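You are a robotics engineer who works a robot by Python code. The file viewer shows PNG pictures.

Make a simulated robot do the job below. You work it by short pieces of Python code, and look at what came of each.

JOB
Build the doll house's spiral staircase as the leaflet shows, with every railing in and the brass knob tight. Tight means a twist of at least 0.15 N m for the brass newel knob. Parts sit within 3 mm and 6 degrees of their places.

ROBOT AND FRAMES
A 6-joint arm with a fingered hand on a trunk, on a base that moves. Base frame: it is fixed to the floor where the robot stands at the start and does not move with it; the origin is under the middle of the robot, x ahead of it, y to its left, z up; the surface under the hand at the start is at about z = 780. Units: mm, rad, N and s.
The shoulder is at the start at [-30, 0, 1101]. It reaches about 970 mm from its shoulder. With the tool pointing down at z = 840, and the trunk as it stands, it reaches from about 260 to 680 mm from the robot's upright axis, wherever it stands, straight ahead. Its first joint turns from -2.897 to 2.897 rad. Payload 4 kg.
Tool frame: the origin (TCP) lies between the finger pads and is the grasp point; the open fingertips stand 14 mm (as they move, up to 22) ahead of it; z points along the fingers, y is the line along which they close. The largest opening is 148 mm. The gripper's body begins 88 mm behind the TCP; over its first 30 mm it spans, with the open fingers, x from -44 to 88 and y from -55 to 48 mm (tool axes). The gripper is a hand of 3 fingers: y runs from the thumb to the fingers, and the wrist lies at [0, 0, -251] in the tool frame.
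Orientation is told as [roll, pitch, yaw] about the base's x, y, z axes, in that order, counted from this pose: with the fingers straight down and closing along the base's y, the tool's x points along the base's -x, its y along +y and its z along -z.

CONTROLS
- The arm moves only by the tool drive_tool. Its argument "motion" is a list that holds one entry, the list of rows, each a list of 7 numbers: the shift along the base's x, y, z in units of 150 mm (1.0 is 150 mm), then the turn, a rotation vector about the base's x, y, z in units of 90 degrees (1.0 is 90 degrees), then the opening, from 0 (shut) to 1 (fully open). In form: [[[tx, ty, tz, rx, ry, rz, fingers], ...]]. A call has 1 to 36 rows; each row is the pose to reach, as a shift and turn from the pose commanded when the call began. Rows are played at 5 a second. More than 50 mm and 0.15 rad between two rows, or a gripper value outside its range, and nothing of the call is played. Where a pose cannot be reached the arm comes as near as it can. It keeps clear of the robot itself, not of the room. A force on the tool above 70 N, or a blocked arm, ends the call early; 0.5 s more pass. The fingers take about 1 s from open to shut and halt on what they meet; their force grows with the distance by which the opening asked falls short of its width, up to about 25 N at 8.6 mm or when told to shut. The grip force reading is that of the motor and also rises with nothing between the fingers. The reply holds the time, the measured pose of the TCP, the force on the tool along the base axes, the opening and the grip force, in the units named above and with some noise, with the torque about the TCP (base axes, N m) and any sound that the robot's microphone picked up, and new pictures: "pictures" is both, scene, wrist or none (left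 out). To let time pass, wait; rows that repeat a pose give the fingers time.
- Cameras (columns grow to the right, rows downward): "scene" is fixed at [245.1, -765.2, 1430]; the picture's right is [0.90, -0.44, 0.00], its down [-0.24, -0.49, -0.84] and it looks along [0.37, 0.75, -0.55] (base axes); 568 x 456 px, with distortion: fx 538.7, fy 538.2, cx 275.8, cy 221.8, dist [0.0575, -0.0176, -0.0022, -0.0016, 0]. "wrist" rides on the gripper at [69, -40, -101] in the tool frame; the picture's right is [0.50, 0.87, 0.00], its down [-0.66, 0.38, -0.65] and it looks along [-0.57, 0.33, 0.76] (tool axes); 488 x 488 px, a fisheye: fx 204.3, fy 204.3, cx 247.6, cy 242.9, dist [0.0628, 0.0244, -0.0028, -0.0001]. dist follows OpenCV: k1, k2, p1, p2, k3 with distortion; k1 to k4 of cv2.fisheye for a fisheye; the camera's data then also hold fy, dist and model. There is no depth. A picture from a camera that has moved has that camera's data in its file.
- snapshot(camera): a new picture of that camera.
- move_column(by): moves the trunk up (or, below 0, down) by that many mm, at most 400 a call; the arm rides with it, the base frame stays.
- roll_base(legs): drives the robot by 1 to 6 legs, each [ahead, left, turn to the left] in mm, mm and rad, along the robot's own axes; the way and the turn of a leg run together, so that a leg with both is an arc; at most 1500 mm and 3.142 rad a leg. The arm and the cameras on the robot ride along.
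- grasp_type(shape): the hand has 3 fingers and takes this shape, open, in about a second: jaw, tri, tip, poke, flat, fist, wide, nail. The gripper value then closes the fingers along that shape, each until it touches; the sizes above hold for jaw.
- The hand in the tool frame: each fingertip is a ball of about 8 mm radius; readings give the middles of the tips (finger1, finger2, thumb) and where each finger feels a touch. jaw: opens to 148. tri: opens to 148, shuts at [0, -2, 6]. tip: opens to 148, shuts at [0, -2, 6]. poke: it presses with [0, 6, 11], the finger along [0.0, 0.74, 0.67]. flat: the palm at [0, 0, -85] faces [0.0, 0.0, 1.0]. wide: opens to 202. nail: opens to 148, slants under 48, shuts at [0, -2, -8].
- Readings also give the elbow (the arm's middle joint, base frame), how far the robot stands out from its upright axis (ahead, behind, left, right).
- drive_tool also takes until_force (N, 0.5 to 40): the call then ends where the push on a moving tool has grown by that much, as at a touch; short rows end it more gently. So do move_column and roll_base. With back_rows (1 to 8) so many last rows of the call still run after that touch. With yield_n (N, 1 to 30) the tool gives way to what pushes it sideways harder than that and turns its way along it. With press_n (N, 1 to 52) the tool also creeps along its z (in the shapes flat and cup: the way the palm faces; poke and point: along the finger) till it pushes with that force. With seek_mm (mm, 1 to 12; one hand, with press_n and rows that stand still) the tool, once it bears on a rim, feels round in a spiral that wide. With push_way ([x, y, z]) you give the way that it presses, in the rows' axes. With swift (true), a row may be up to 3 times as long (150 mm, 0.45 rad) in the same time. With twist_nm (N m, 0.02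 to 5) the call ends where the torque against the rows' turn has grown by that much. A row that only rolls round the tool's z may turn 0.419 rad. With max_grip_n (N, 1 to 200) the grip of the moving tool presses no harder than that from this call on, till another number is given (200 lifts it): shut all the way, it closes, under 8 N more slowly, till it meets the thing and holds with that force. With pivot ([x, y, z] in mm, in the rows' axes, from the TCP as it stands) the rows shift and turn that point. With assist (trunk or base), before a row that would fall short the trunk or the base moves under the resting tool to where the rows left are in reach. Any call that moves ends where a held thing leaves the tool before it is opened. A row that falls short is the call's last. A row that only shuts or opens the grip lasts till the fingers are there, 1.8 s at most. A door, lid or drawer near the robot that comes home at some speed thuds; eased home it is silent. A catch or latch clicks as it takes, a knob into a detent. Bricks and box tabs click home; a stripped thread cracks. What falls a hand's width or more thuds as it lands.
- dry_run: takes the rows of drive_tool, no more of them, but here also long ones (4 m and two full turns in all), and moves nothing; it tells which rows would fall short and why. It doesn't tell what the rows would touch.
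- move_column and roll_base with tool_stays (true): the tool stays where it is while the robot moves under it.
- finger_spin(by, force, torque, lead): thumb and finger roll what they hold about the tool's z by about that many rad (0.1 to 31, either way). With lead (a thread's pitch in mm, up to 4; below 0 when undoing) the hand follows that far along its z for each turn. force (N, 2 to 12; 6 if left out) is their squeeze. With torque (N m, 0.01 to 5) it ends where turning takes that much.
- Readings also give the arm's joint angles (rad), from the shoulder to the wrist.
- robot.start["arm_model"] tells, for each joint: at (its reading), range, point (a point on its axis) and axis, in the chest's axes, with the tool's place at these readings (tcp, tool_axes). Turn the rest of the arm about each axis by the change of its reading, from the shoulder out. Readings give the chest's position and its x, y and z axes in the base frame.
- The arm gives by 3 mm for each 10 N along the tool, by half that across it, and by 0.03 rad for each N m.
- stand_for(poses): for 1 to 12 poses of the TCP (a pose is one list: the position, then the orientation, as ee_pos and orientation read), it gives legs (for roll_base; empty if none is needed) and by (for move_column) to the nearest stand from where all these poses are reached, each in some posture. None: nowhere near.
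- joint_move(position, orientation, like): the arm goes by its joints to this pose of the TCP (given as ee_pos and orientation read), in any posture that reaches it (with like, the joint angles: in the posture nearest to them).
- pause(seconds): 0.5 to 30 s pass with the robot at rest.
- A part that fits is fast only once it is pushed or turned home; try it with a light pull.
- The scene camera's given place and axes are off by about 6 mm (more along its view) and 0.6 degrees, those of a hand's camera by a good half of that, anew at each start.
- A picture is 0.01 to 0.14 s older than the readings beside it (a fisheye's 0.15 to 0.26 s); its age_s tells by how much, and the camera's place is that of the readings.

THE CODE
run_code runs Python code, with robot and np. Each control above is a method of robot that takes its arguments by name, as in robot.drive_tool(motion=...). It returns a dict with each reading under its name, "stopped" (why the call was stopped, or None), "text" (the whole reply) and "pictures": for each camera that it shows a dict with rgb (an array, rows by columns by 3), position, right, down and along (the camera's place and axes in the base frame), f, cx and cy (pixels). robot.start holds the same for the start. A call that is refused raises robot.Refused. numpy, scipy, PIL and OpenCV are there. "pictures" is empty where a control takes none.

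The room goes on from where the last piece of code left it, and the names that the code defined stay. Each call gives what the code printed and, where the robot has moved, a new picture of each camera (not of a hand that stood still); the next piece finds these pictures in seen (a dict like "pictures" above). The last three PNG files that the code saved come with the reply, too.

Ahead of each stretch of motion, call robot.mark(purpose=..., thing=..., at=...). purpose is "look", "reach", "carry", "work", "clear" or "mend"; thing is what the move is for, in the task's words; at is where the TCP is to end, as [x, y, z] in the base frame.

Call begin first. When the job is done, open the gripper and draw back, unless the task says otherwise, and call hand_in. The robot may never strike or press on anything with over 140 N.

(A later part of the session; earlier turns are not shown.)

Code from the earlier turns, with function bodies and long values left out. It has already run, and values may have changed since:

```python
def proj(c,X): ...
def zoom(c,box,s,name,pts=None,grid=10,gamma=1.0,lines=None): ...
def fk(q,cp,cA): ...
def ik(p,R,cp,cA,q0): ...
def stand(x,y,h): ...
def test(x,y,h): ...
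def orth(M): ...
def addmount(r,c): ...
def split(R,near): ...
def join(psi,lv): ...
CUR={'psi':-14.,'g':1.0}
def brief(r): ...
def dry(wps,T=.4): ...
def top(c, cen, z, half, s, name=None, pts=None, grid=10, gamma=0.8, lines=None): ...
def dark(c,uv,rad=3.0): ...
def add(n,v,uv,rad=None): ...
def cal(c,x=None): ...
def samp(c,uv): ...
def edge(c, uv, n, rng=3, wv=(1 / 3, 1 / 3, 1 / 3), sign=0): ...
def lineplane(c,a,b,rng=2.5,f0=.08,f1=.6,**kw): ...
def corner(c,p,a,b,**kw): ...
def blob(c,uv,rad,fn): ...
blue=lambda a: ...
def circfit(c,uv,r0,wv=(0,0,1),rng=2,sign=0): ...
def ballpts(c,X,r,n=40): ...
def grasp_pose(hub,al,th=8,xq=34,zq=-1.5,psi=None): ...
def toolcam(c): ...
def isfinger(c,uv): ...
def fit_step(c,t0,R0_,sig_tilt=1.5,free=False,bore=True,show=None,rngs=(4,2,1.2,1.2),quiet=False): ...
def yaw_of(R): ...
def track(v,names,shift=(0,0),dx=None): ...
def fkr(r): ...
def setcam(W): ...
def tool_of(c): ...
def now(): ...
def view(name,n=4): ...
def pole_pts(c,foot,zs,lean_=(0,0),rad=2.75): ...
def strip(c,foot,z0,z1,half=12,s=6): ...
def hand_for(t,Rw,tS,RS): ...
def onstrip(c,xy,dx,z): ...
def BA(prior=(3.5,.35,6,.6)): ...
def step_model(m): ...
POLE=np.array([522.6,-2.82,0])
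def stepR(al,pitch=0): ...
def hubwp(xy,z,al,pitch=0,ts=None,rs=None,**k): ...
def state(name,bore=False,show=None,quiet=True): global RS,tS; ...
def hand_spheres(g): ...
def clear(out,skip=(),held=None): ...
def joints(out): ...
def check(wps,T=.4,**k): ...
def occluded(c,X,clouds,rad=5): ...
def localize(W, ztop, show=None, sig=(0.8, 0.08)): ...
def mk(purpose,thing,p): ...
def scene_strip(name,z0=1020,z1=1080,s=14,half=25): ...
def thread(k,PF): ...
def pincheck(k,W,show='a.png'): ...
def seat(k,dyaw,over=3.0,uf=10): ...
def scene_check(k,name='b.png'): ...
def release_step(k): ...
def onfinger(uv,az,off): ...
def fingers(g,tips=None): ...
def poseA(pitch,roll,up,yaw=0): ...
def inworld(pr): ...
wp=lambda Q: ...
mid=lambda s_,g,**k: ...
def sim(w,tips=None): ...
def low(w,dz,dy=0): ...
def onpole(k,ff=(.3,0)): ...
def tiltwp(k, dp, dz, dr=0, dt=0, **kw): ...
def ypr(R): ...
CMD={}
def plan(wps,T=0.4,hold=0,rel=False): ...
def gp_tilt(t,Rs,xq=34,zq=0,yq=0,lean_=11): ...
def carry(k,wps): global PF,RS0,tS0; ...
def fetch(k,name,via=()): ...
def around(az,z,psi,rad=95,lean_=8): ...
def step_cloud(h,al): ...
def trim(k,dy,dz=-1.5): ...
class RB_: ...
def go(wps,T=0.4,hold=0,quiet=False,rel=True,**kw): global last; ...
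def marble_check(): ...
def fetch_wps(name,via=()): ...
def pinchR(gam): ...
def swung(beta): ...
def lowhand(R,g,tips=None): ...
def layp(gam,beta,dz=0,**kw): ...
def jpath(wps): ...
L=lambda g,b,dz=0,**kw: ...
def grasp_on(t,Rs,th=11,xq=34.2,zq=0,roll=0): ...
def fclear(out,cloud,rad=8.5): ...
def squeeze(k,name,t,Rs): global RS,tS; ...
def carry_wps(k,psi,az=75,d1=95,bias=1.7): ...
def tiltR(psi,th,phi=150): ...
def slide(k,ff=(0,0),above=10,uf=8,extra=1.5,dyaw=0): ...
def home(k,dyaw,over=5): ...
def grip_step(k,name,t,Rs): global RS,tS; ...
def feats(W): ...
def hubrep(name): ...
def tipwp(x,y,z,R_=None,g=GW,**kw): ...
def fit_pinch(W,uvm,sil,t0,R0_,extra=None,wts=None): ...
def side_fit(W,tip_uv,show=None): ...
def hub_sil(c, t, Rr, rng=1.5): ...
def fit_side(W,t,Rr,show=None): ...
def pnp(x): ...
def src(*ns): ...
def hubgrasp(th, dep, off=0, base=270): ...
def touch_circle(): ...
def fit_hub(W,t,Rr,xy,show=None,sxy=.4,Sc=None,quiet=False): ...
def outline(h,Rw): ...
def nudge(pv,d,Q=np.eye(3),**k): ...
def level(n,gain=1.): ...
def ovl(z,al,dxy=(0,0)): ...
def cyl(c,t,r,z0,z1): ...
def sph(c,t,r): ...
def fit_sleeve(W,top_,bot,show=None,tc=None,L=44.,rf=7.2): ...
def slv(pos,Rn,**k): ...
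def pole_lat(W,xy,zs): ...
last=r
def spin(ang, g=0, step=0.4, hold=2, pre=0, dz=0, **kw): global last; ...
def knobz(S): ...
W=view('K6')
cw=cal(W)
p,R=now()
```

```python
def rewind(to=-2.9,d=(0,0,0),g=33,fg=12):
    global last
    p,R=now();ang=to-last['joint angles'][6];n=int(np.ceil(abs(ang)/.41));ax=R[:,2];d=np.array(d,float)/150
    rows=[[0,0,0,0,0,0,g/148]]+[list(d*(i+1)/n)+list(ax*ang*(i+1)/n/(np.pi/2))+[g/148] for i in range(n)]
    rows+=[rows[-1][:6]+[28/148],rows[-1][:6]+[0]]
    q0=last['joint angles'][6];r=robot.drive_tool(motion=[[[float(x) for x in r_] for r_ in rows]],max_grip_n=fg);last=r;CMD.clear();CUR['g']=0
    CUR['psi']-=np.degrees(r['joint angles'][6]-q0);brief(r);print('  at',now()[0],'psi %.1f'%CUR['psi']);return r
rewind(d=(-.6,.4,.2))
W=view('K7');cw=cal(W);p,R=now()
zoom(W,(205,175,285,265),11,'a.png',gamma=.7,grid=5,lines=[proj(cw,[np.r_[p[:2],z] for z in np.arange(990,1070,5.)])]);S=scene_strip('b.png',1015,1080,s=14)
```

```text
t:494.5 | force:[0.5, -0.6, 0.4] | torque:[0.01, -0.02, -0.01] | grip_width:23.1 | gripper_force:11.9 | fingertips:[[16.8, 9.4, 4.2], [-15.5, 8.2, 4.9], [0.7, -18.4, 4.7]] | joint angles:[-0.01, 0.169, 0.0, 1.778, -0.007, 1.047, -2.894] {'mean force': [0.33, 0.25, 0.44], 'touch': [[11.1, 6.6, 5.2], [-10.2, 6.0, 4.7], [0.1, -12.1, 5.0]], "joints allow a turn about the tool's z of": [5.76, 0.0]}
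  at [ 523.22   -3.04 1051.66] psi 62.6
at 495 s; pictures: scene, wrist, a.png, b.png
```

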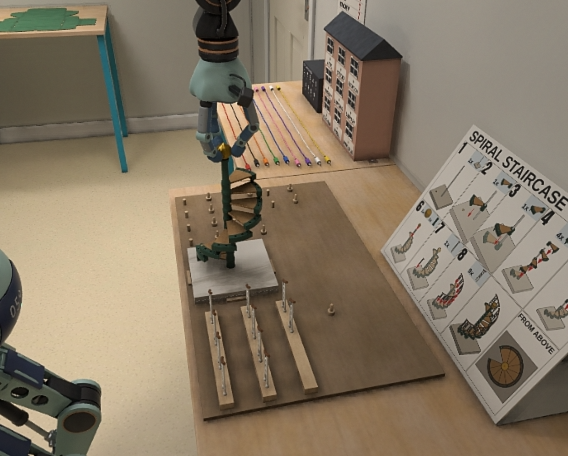

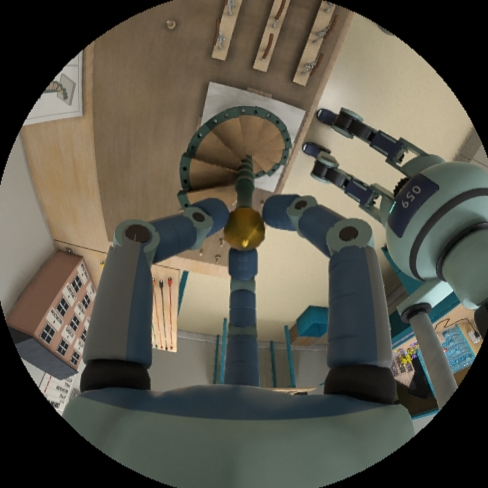

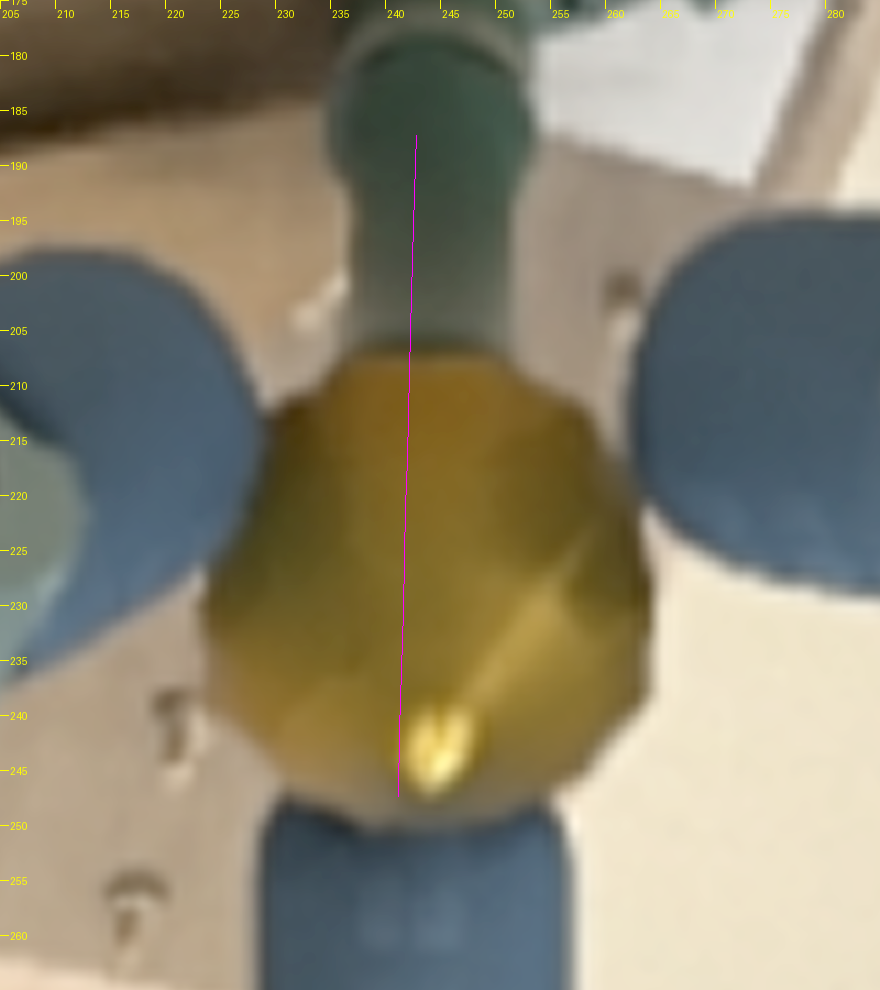

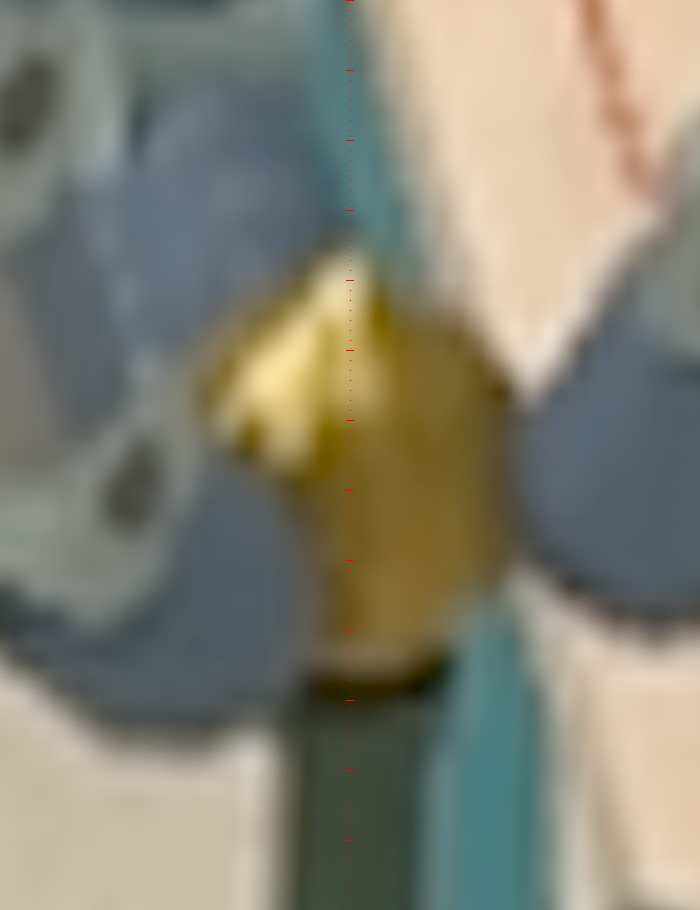

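```python
def spin(ang,g=0,step=.4,hold=2,d=(0,0,0),dz=0,**kw):
    global last
    p,R=now();n=int(np.ceil(abs(ang)/step));ax=R[:,2];d=np.array(d,float)/150
    rows=[list(d*min(1,(i+1)/2)+[0,0,dz/150*(i+1)/n])+list(ax*ang*(i+1)/n/(np.pi/2))+[g/148] for i in range(n)];rows+=[rows[-1]]*hold
    q0=last['joint angles'][6];r=robot.drive_tool(motion=[[[float(x) for x in r_] for r_ in rows]],**kw);last=r;CMD.clear();CUR['g']=g/148
    CUR['psi']-=np.degrees(r['joint angles'][6]-q0);brief(r);p2,R2=now();print('  at',p2,'psi %.1f'%CUR['psi'],'dz %.2f'%(p2[2]-p[2]),R2[:,2]);return r
spin(5.78,d=(-1,.4,0),press_n=2.5,twist_nm=.1)
W=view('K8');cw=cal(W);p,R=now()
zoom(W,(205,175,285,265),11,'a.png',gamma=.7,grid=5,lines=[proj(cw,[np.r_[p[:2],z] for z in np.arange(990,1070,5.)])])
```

```text
t:498.3 | force:[-0.5, 0.4, 0.2] | torque:[0.0, 0.0, 0.05] | grip_width:23.7 | gripper_force:12.0 | fingertips:[[16.7, 8.3, 5.0], [-15.5, 8.2, 4.9], [0.1, -16.9, 5.0]] | joint angles:[-0.009, 0.168, 0.0, 1.787, -0.002, 1.038, 2.885] {'mean force': [0.93, 0.27, 2.35], 'touch': [[11.7, 6.1, 5.0], [-9.8, 5.1, 4.8], [0.3, -12.2, 5.4]], "joints allow a turn about the tool's z of": [0.0, -5.76]}
  at [ 522.08   -2.22 1049.28] psi -268.7 dz -2.39 [-0.  0. -1.]
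at 498 s; pictures: scene, wrist, a.png
```

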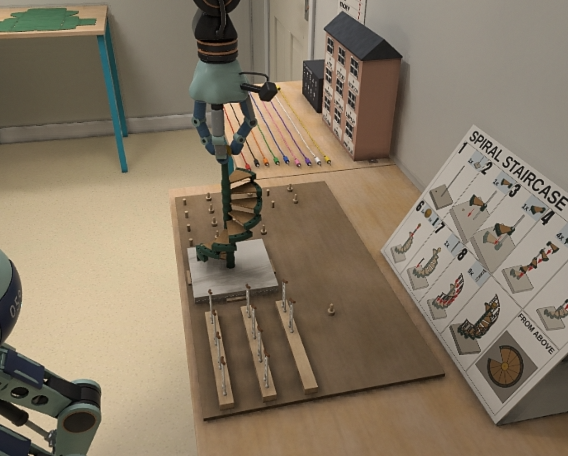

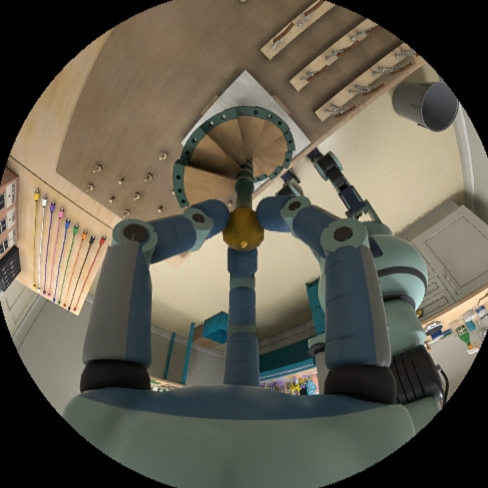

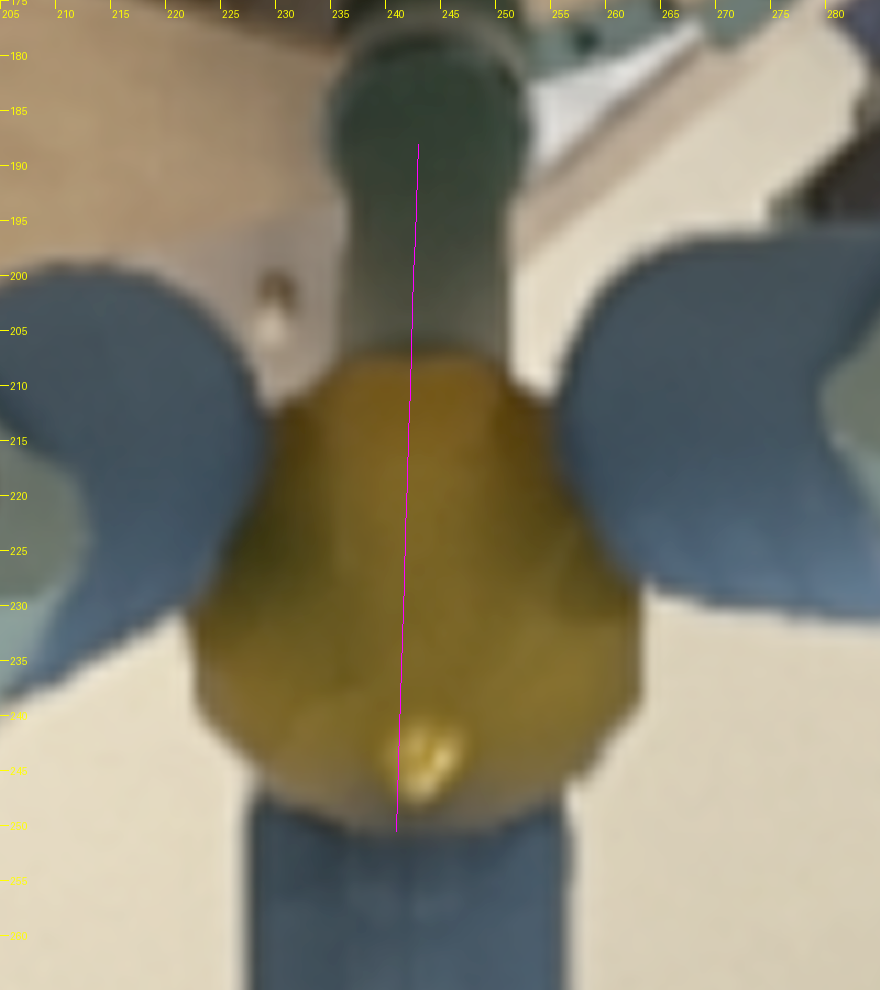

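```python
rewind(d=(0,0,.8),fg=14)
W=view('K9');cw=cal(W);p,R=now()
zoom(W,(205,175,285,265),11,'a.png',gamma=.7,grid=5,lines=[proj(cw,[np.r_[p[:2],z] for z in np.arange(990,1070,5.)])]);S=scene_strip('b.png',1015,1080,s=14)
```

```text
t:503.6 | force:[-0.1, -0.7, -0.7] | torque:[0.01, 0.01, -0.02] | grip_width:28.6 | gripper_force:9.6 | fingertips:[[16.4, 9.5, 4.4], [-14.7, 8.3, 3.2], [0.2, -18.1, 4.4]] | joint angles:[-0.01, 0.168, 0.0, 1.785, -0.005, 1.044, -2.897] {'mean force': [-0.23, -0.6, -0.44], 'touch': [[10.7, 5.6, 3.6], [-9.3, 6.1, 2.7], [0.6, -13.8, 4.7]], "joints allow a turn about the tool's z of": [5.76, 0.0]}
  at [ 521.33   -2.24 1049.91] psi 62.7
at 504 s; pictures: scene, wrist, a.png, b.png
```

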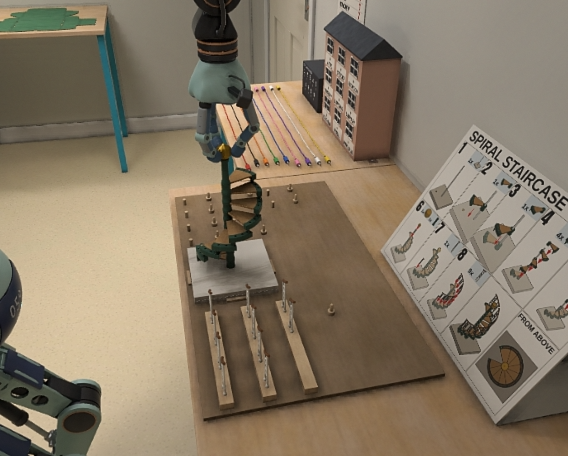

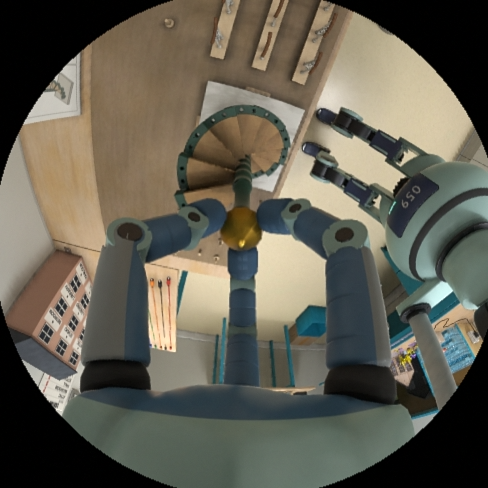

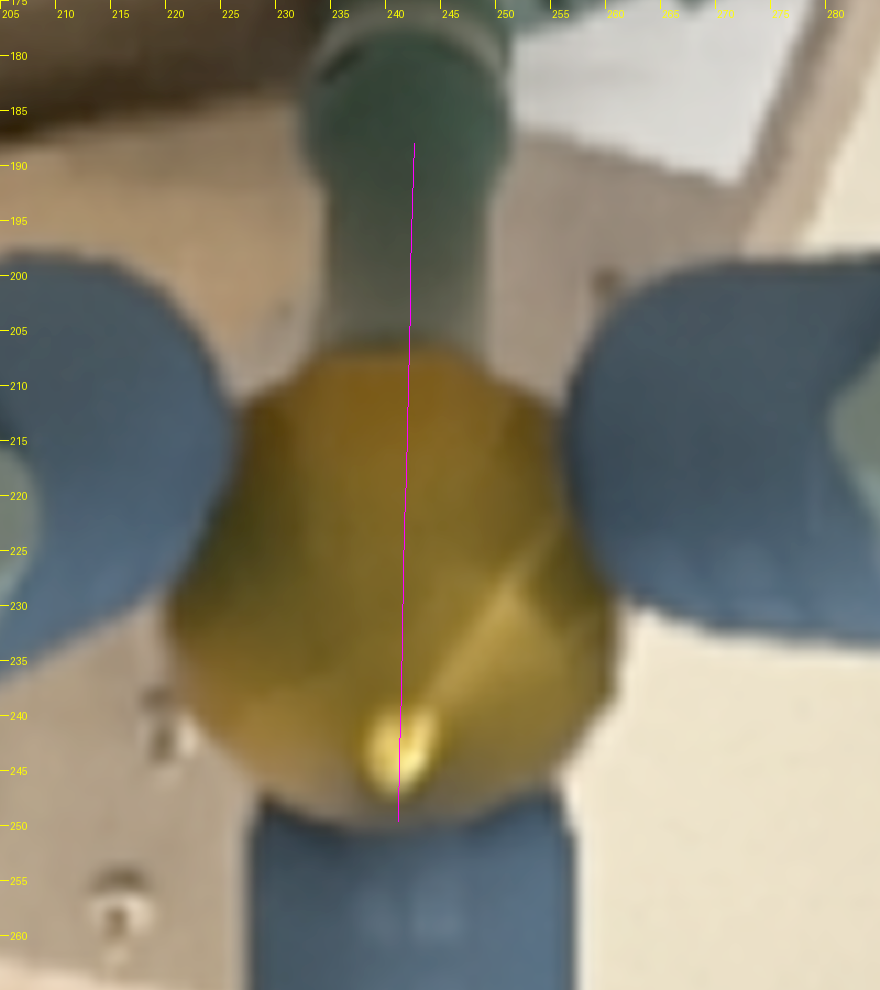

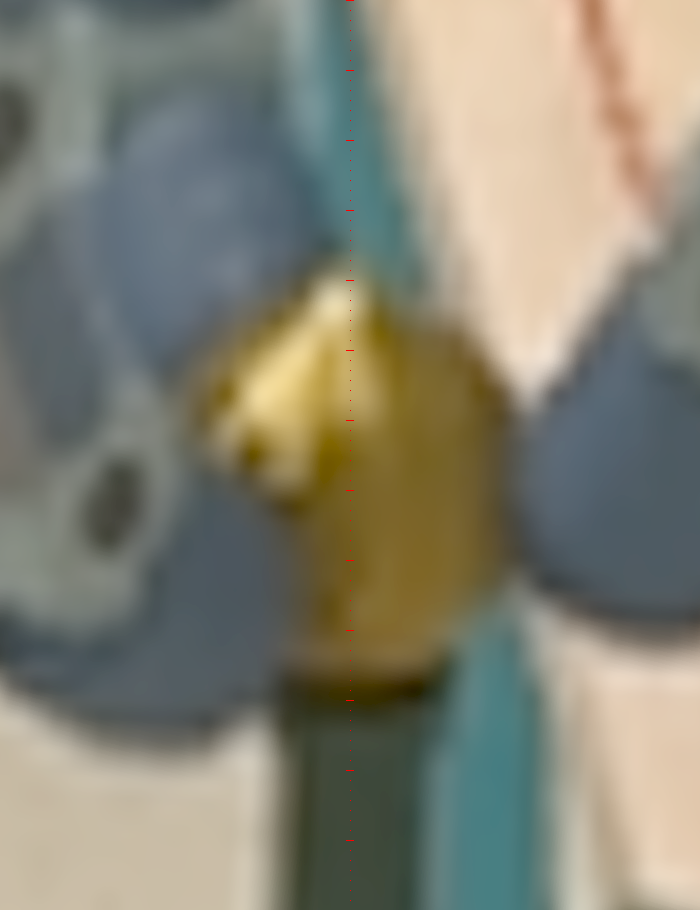

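```python
spin(5.78,step=.32,d=(.5,0,0),press_n=2.5,twist_nm=.1)
W=view('K10');cw=cal(W);p,R=now()
zoom(W,(205,175,285,265),11,'a.png',gamma=.7,grid=5,lines=[proj(cw,[np.r_[p[:2],z] for z in np.arange(990,1070,5.)])]);S=scene_strip('b.png',1015,1080,s=14)
```

```text
t:508.0 | force:[-3.3, -1.2, 2.5] | torque:[-0.03, 0.01, 0.03] | grip_width:28.6 | gripper_force:14.1 | fingertips:[[16.4, 9.5, 4.4], [-14.1, 9.6, 3.4], [0.0, -19.0, 3.7]] | joint angles:[-0.009, 0.171, 0.0, 1.787, -0.002, 1.037, 2.882] {'mean force': [-2.04, -1.11, 2.61], 'touch': [[12.1, 6.3, 4.1], [-8.8, 5.6, 3.5], [1.1, -12.7, 4.2]], "joints allow a turn about the tool's z of": [0.0, -5.76]}
  at [ 521.69   -2.24 1048.09] psi -268.6 dz -1.82 [-0.01  0.   -1.  ]
at 508 s; pictures: scene, wrist, a.png, b.png
```

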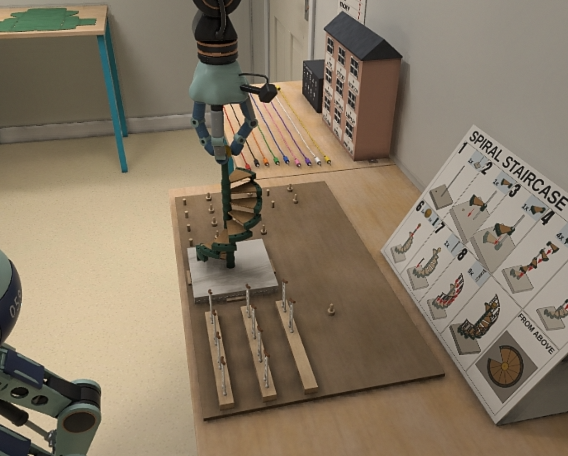

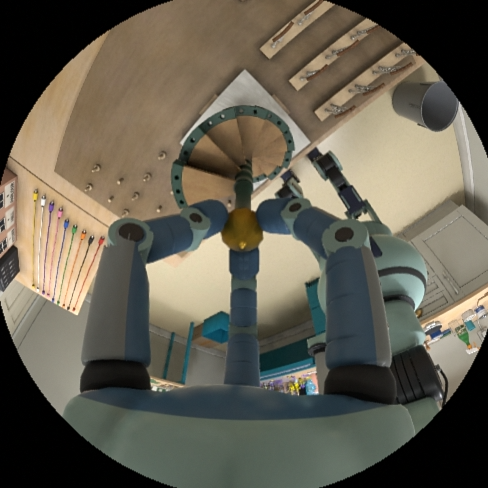

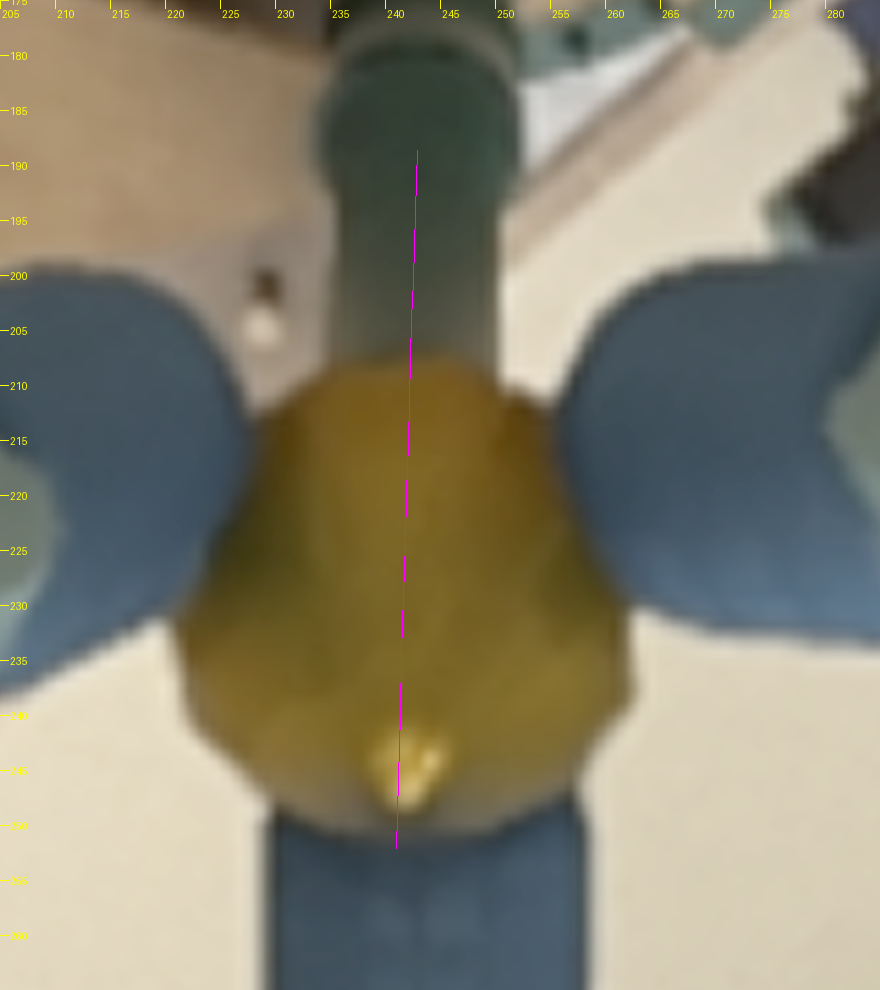

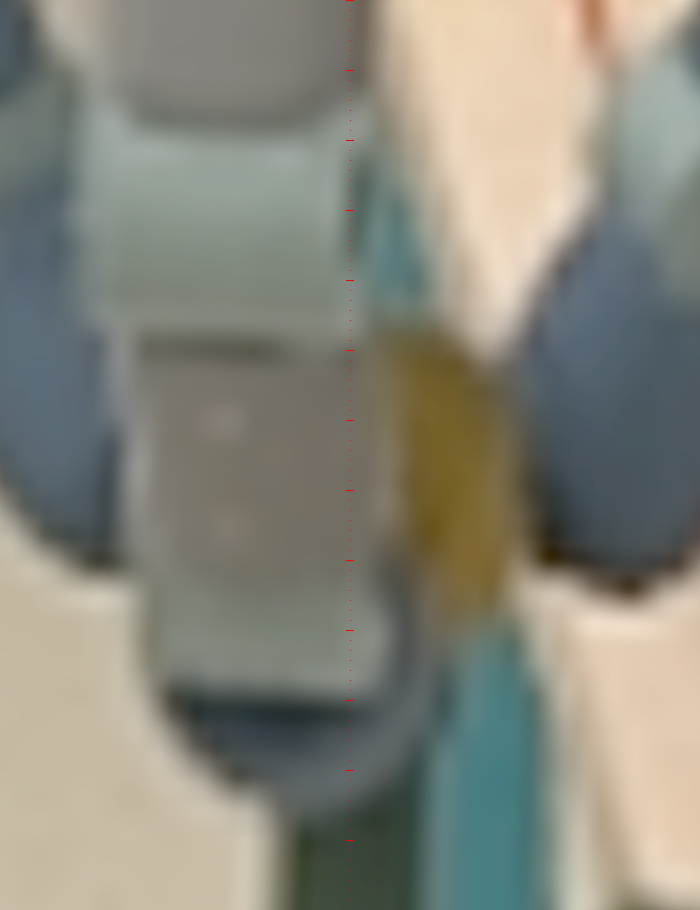

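```python
rewind(d=(-.4,0,.8),fg=16)
W=view('K11');cw=cal(W);p,R=now()
zoom(W,(205,175,285,265),11,'a.png',gamma=.7,grid=5,lines=[proj(cw,[np.r_[p[:2],z] for z in np.arange(990,1070,5.)])]);S=scene_strip('b.png',1015,1080,s=14)
```

```text
t:512.8 | force:[-0.1, -1.1, -0.5] | torque:[-0.03, 0.04, 0.05] | grip_width:28.8 | gripper_force:10.9 | fingertips:[[16.4, 9.5, 4.4], [-14.4, 9.3, 4.3], [0.2, -18.1, 4.4]] | joint angles:[-0.007, 0.171, 0.0, 1.787, 0.002, 1.04, -2.909] {'mean force': [0.42, -0.22, 0.09], 'touch': [[10.8, 6.4, 3.9], [-10.7, 4.9, 3.9], [-0.3, -13.8, 3.8]], "joints allow a turn about the tool's z of": [5.934, 0.0]}
  at [ 521.5    -2.17 1047.84] psi 63.0
at 513 s; pictures: scene, wrist, a.png, b.png
```

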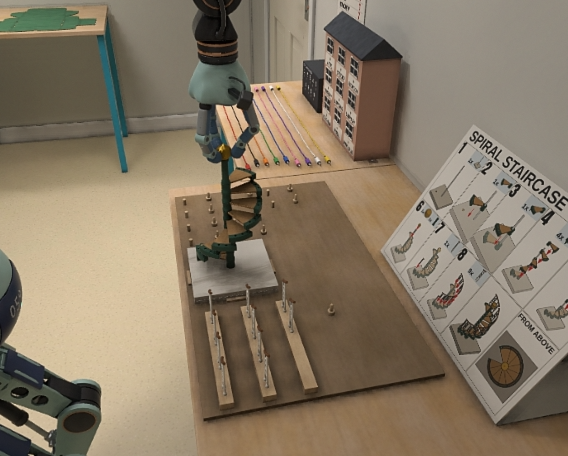

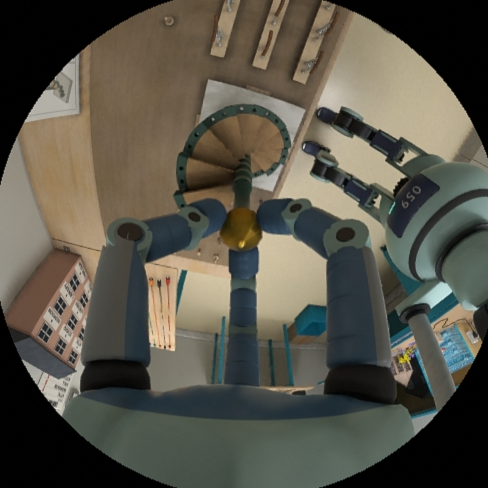

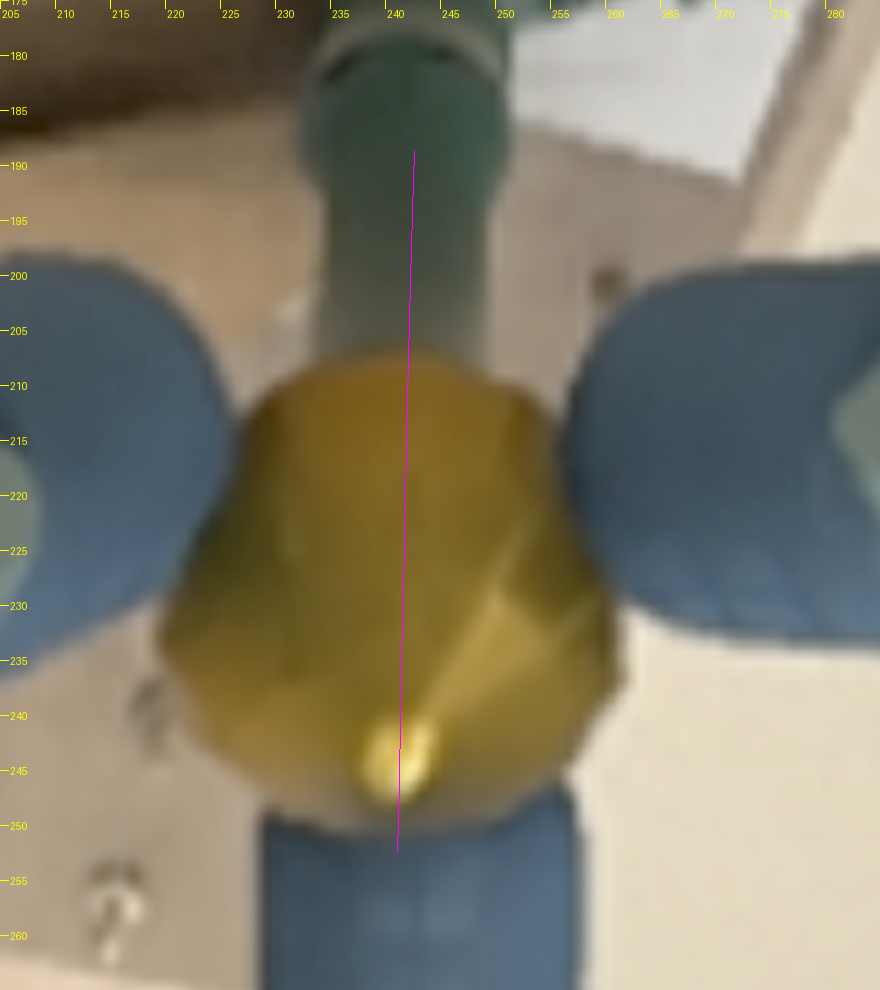

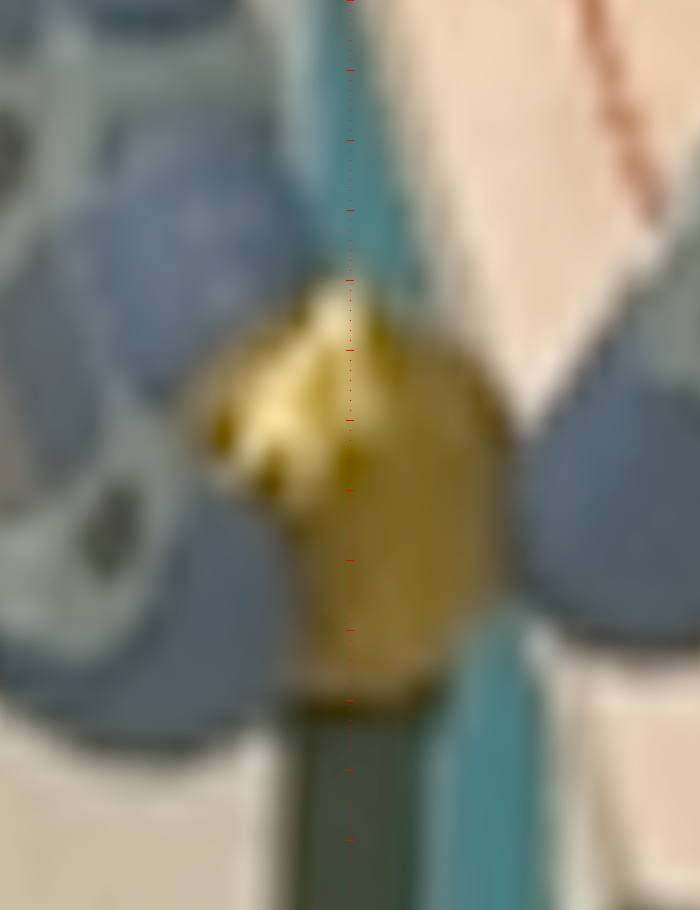

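```python
spin(5.78,step=.28,d=(0,0,0),press_n=2,twist_nm=.1)
W=view('K12');cw=cal(W);p,R=now()
zoom(W,(205,175,285,265),11,'a.png',gamma=.7,grid=5,lines=[proj(cw,[np.r_[p[:2],z] for z in np.arange(990,1070,5.)])]);S=scene_strip('b.png',1015,1080,s=14)
```

```text
t:517.6 | force:[-1.4, -1.3, 2.8] | torque:[-0.03, 0.0, 0.03] | grip_width:28.8 | gripper_force:16.0 | fingertips:[[16.2, 8.9, 3.0], [-13.6, 8.2, 2.7], [0.2, -18.1, 4.4]] | joint angles:[-0.007, 0.171, 0.0, 1.792, 0.002, 1.035, 2.873] {'mean force': [-0.84, -1.64, 2.18], 'touch': [[11.3, 5.4, 2.5], [-10.1, 5.2, 2.7], [-0.3, -13.7, 3.5]], "joints allow a turn about the tool's z of": [0.0, -5.76]}
  at [ 520.52   -2.17 1046.41] psi -268.3 dz -1.43 [-0.01  0.01 -1.  ]
at 518 s; pictures: scene, wrist, a.png, b.png
```

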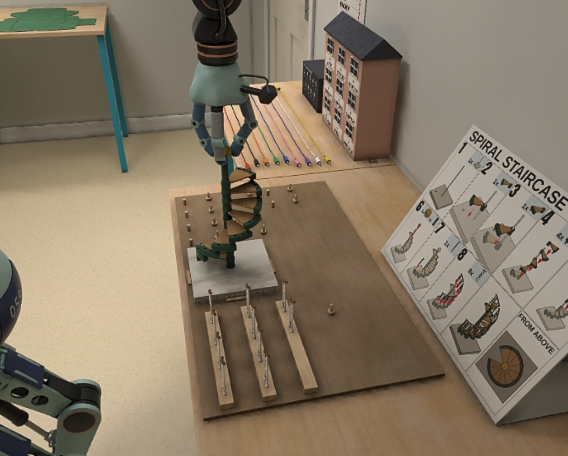

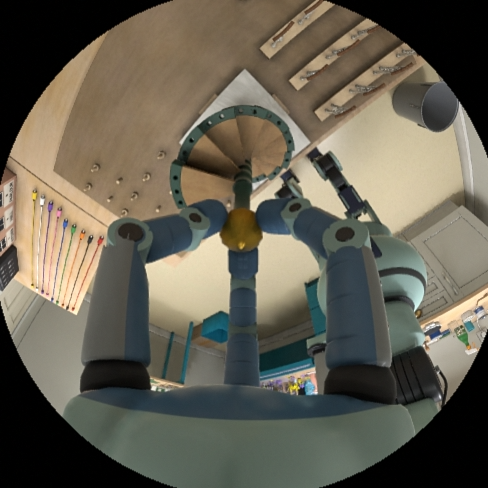

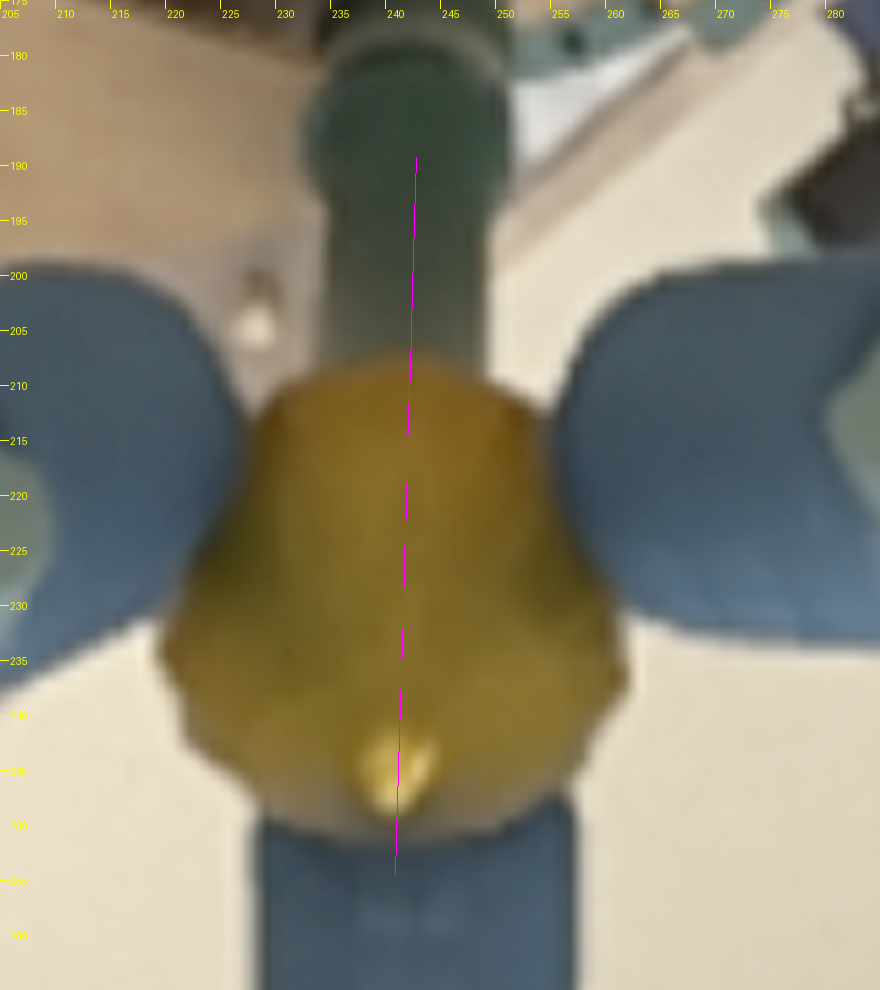

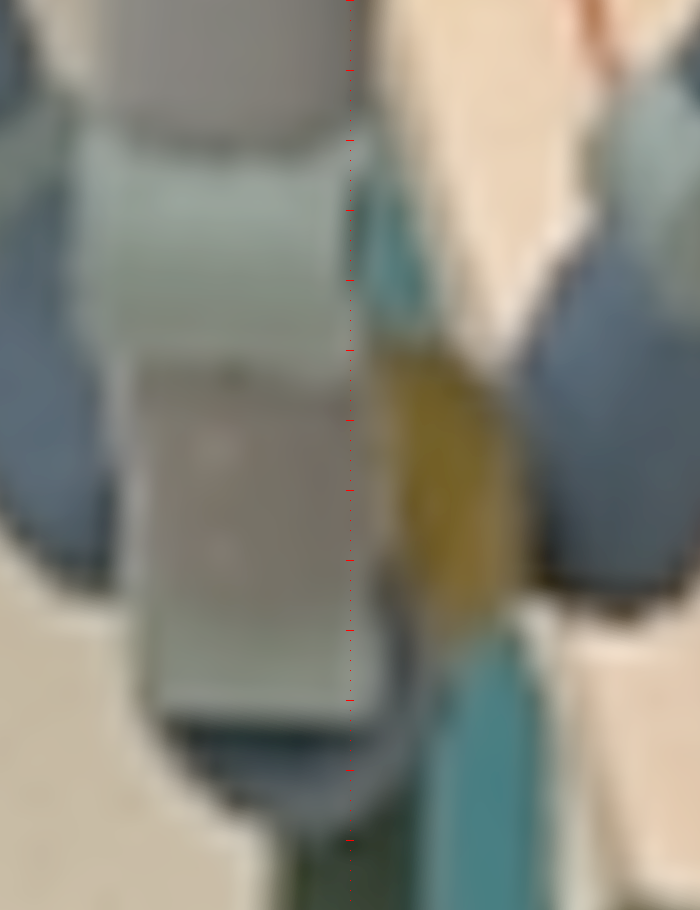

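```python
rewind(d=(.3,0,1.0),fg=16);S=scene_strip('b.png',1015,1080,s=14)
spin(5.78,step=.28,d=(0,0,0),press_n=2,twist_nm=.1)
W=view('K13');cw=cal(W);p,R=now()
zoom(W,(205,175,285,265),11,'a.png',gamma=.7,grid=5,lines=[proj(cw,[np.r_[p[:2],z] for z in np.arange(990,1070,5.)])])
```

```text
t:522.3 | force:[-1.1, 0.0, 0.6] | torque:[0.0, 0.01, 0.01] | grip_width:28.8 | gripper_force:11.0 | fingertips:[[16.0, 9.8, 3.1], [-15.5, 8.3, 3.4], [0.2, -18.1, 4.4]] | joint angles:[-0.009, 0.171, 0.0, 1.791, 0.0, 1.035, -2.901] {'mean force': [-0.42, 0.32, -0.08], 'touch': [[11.6, 6.2, 3.7], [-8.8, 5.8, 3.4], [-0.1, -12.8, 3.3]], "joints allow a turn about the tool's z of": [5.76, 0.0]}
  at [ 521.2   -1.6 1046.6] psi 62.7
t:527.2 | force:[-0.2, 1.0, 2.0] | torque:[-0.03, -0.02, 0.04] | grip_width:28.2 | gripper_force:15.9 | fingertips:[[14.7, 8.2, 4.0], [-14.4, 8.8, 3.7], [-0.2, -17.8, 4.5]] | joint angles:[-0.009, 0.171, 0.0, 1.796, 0.0, 1.026, 2.88] {'mean force': [-1.63, 0.6, 1.32], 'touch': [[11.3, 5.3, 4.2], [-8.7, 5.6, 3.1], [1.4, -13.1, 4.1]], "joints allow a turn about the tool's z of": [0.0, -5.76]}
  at [ 521.39   -1.51 1045.13] psi -268.5 dz -1.48 [-0.  0. -1.]
at 527 s; pictures: scene, wrist, b.png, a.png
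```

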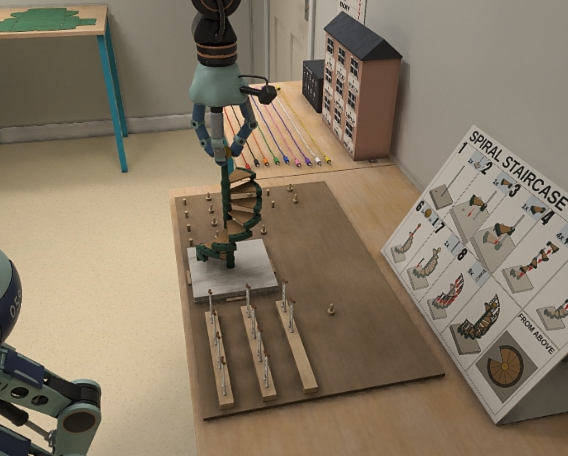

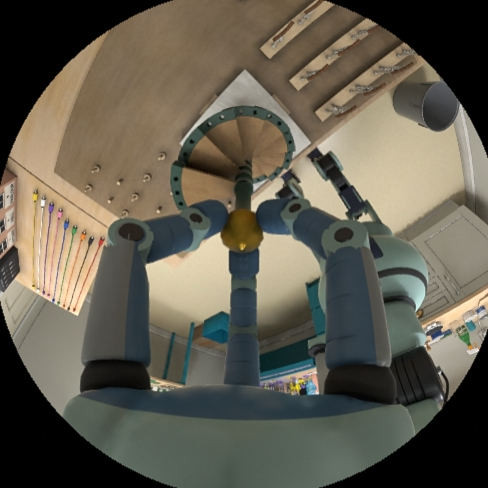

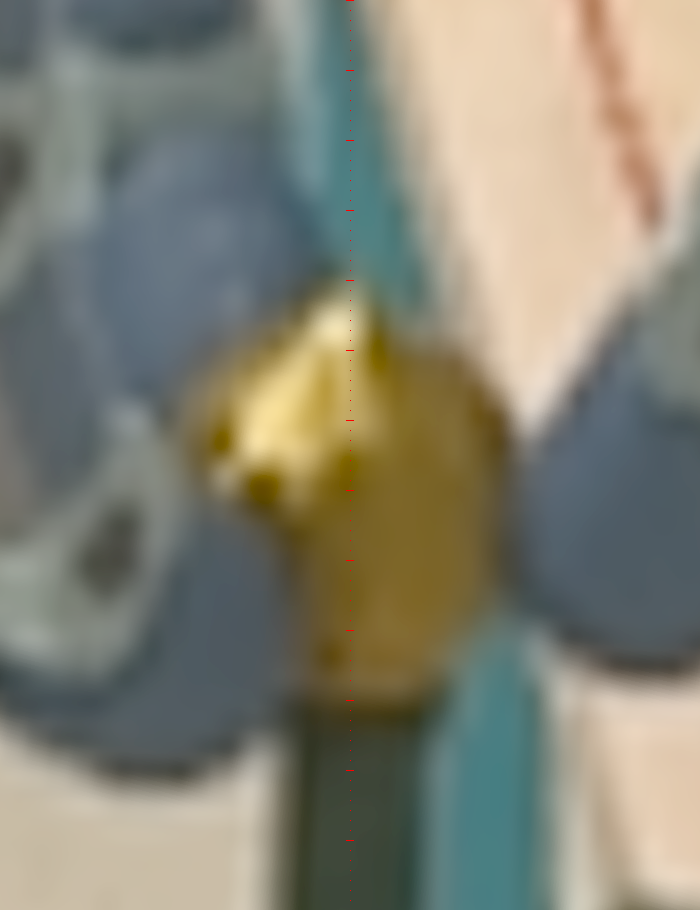

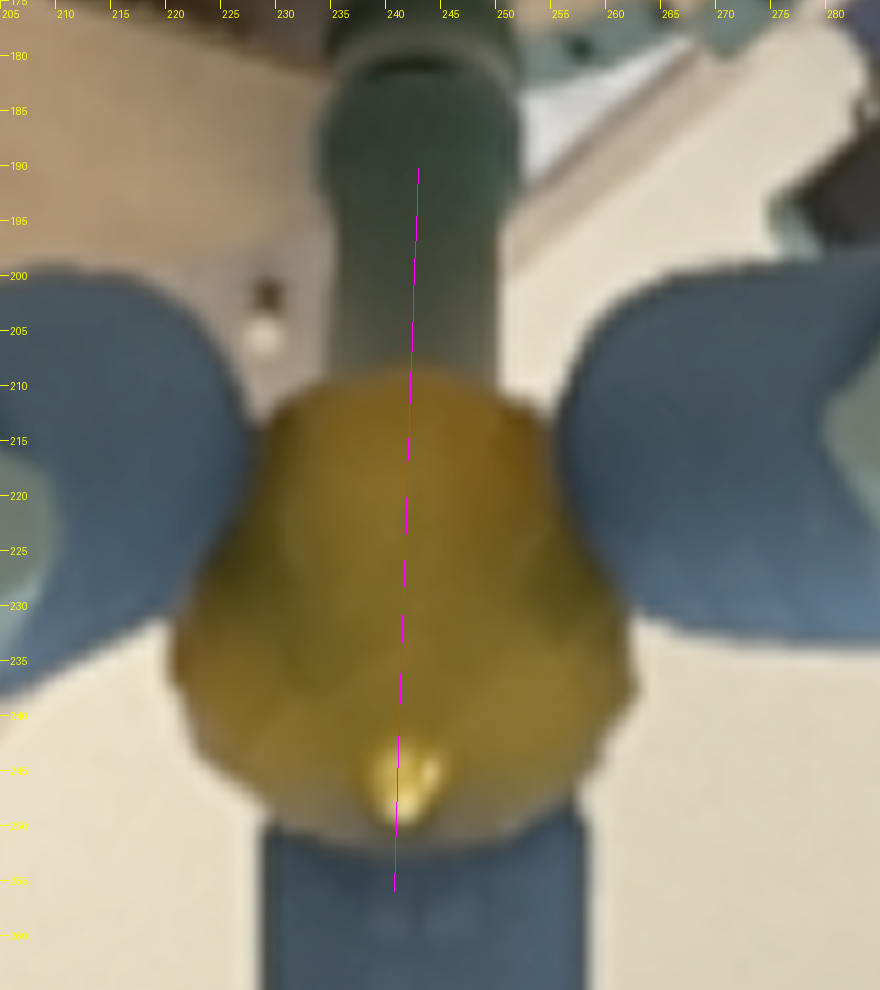

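```python
rewind(d=(0,0,2.2),fg=16);S=scene_strip('b.png',1015,1080,s=14)
spin(5.78,step=.28,d=(0,0,0),press_n=2,twist_nm=.1)
W=view('K14');cw=cal(W);p,R=now()
zoom(W,(205,175,285,265),11,'a.png',gamma=.7,grid=5,lines=[proj(cw,[np.r_[p[:2],z] for z in np.arange(990,1070,5.)])])
```

```text
t:532.1 | force:[-0.6, -0.4, -0.3] | torque:[0.02, 0.0, 0.03] | grip_width:27.8 | gripper_force:11.4 | fingertips:[[14.7, 8.2, 4.0], [-14.8, 8.8, 3.4], [0.7, -18.7, 4.0]] | joint angles:[-0.009, 0.171, 0.0, 1.792, -0.003, 1.031, -2.892] {'mean force': [-0.6, -0.1, 0.19], 'touch': [[10.0, 6.0, 4.0], [-10.3, 5.6, 4.1], [-1.0, -12.8, 3.9]], "joints allow a turn about the tool's z of": [5.76, 0.0]}
  at [ 521.73   -2.36 1046.26] psi 62.3
t:534.9 | stopped:stopped in row 11: the torque grew by the amount asked; the commanded pose is now the measured one | force:[0.6, -0.4, 1.2] | torque:[0.03, -0.02, 0.13] | grip_width:27.9 | gripper_force:15.2 | fingertips:[[16.9, 7.4, 4.2], [-12.4, 9.5, 2.7], [0.3, -17.9, 3.5]] | joint angles:[-0.007, 0.173, 0.0, 1.794, -0.003, 1.023, -0.171] {'touch': [[11.8, 5.5, 4.2], [-9.5, 7.2, 2.7], [-0.4, -13.5, 4.2]], "joints allow a turn about the tool's z of": [3.142, -2.793], 'stopped in row 11': 'the torque grew by the amount asked; the commanded pose is now the measured one'}
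  at [ 522.47   -3.44 1044.68] psi -93.7 dz -1.58 [-0. -0. -1.]
at 535 s; pictures: scene, wrist, b.png, a.png
```

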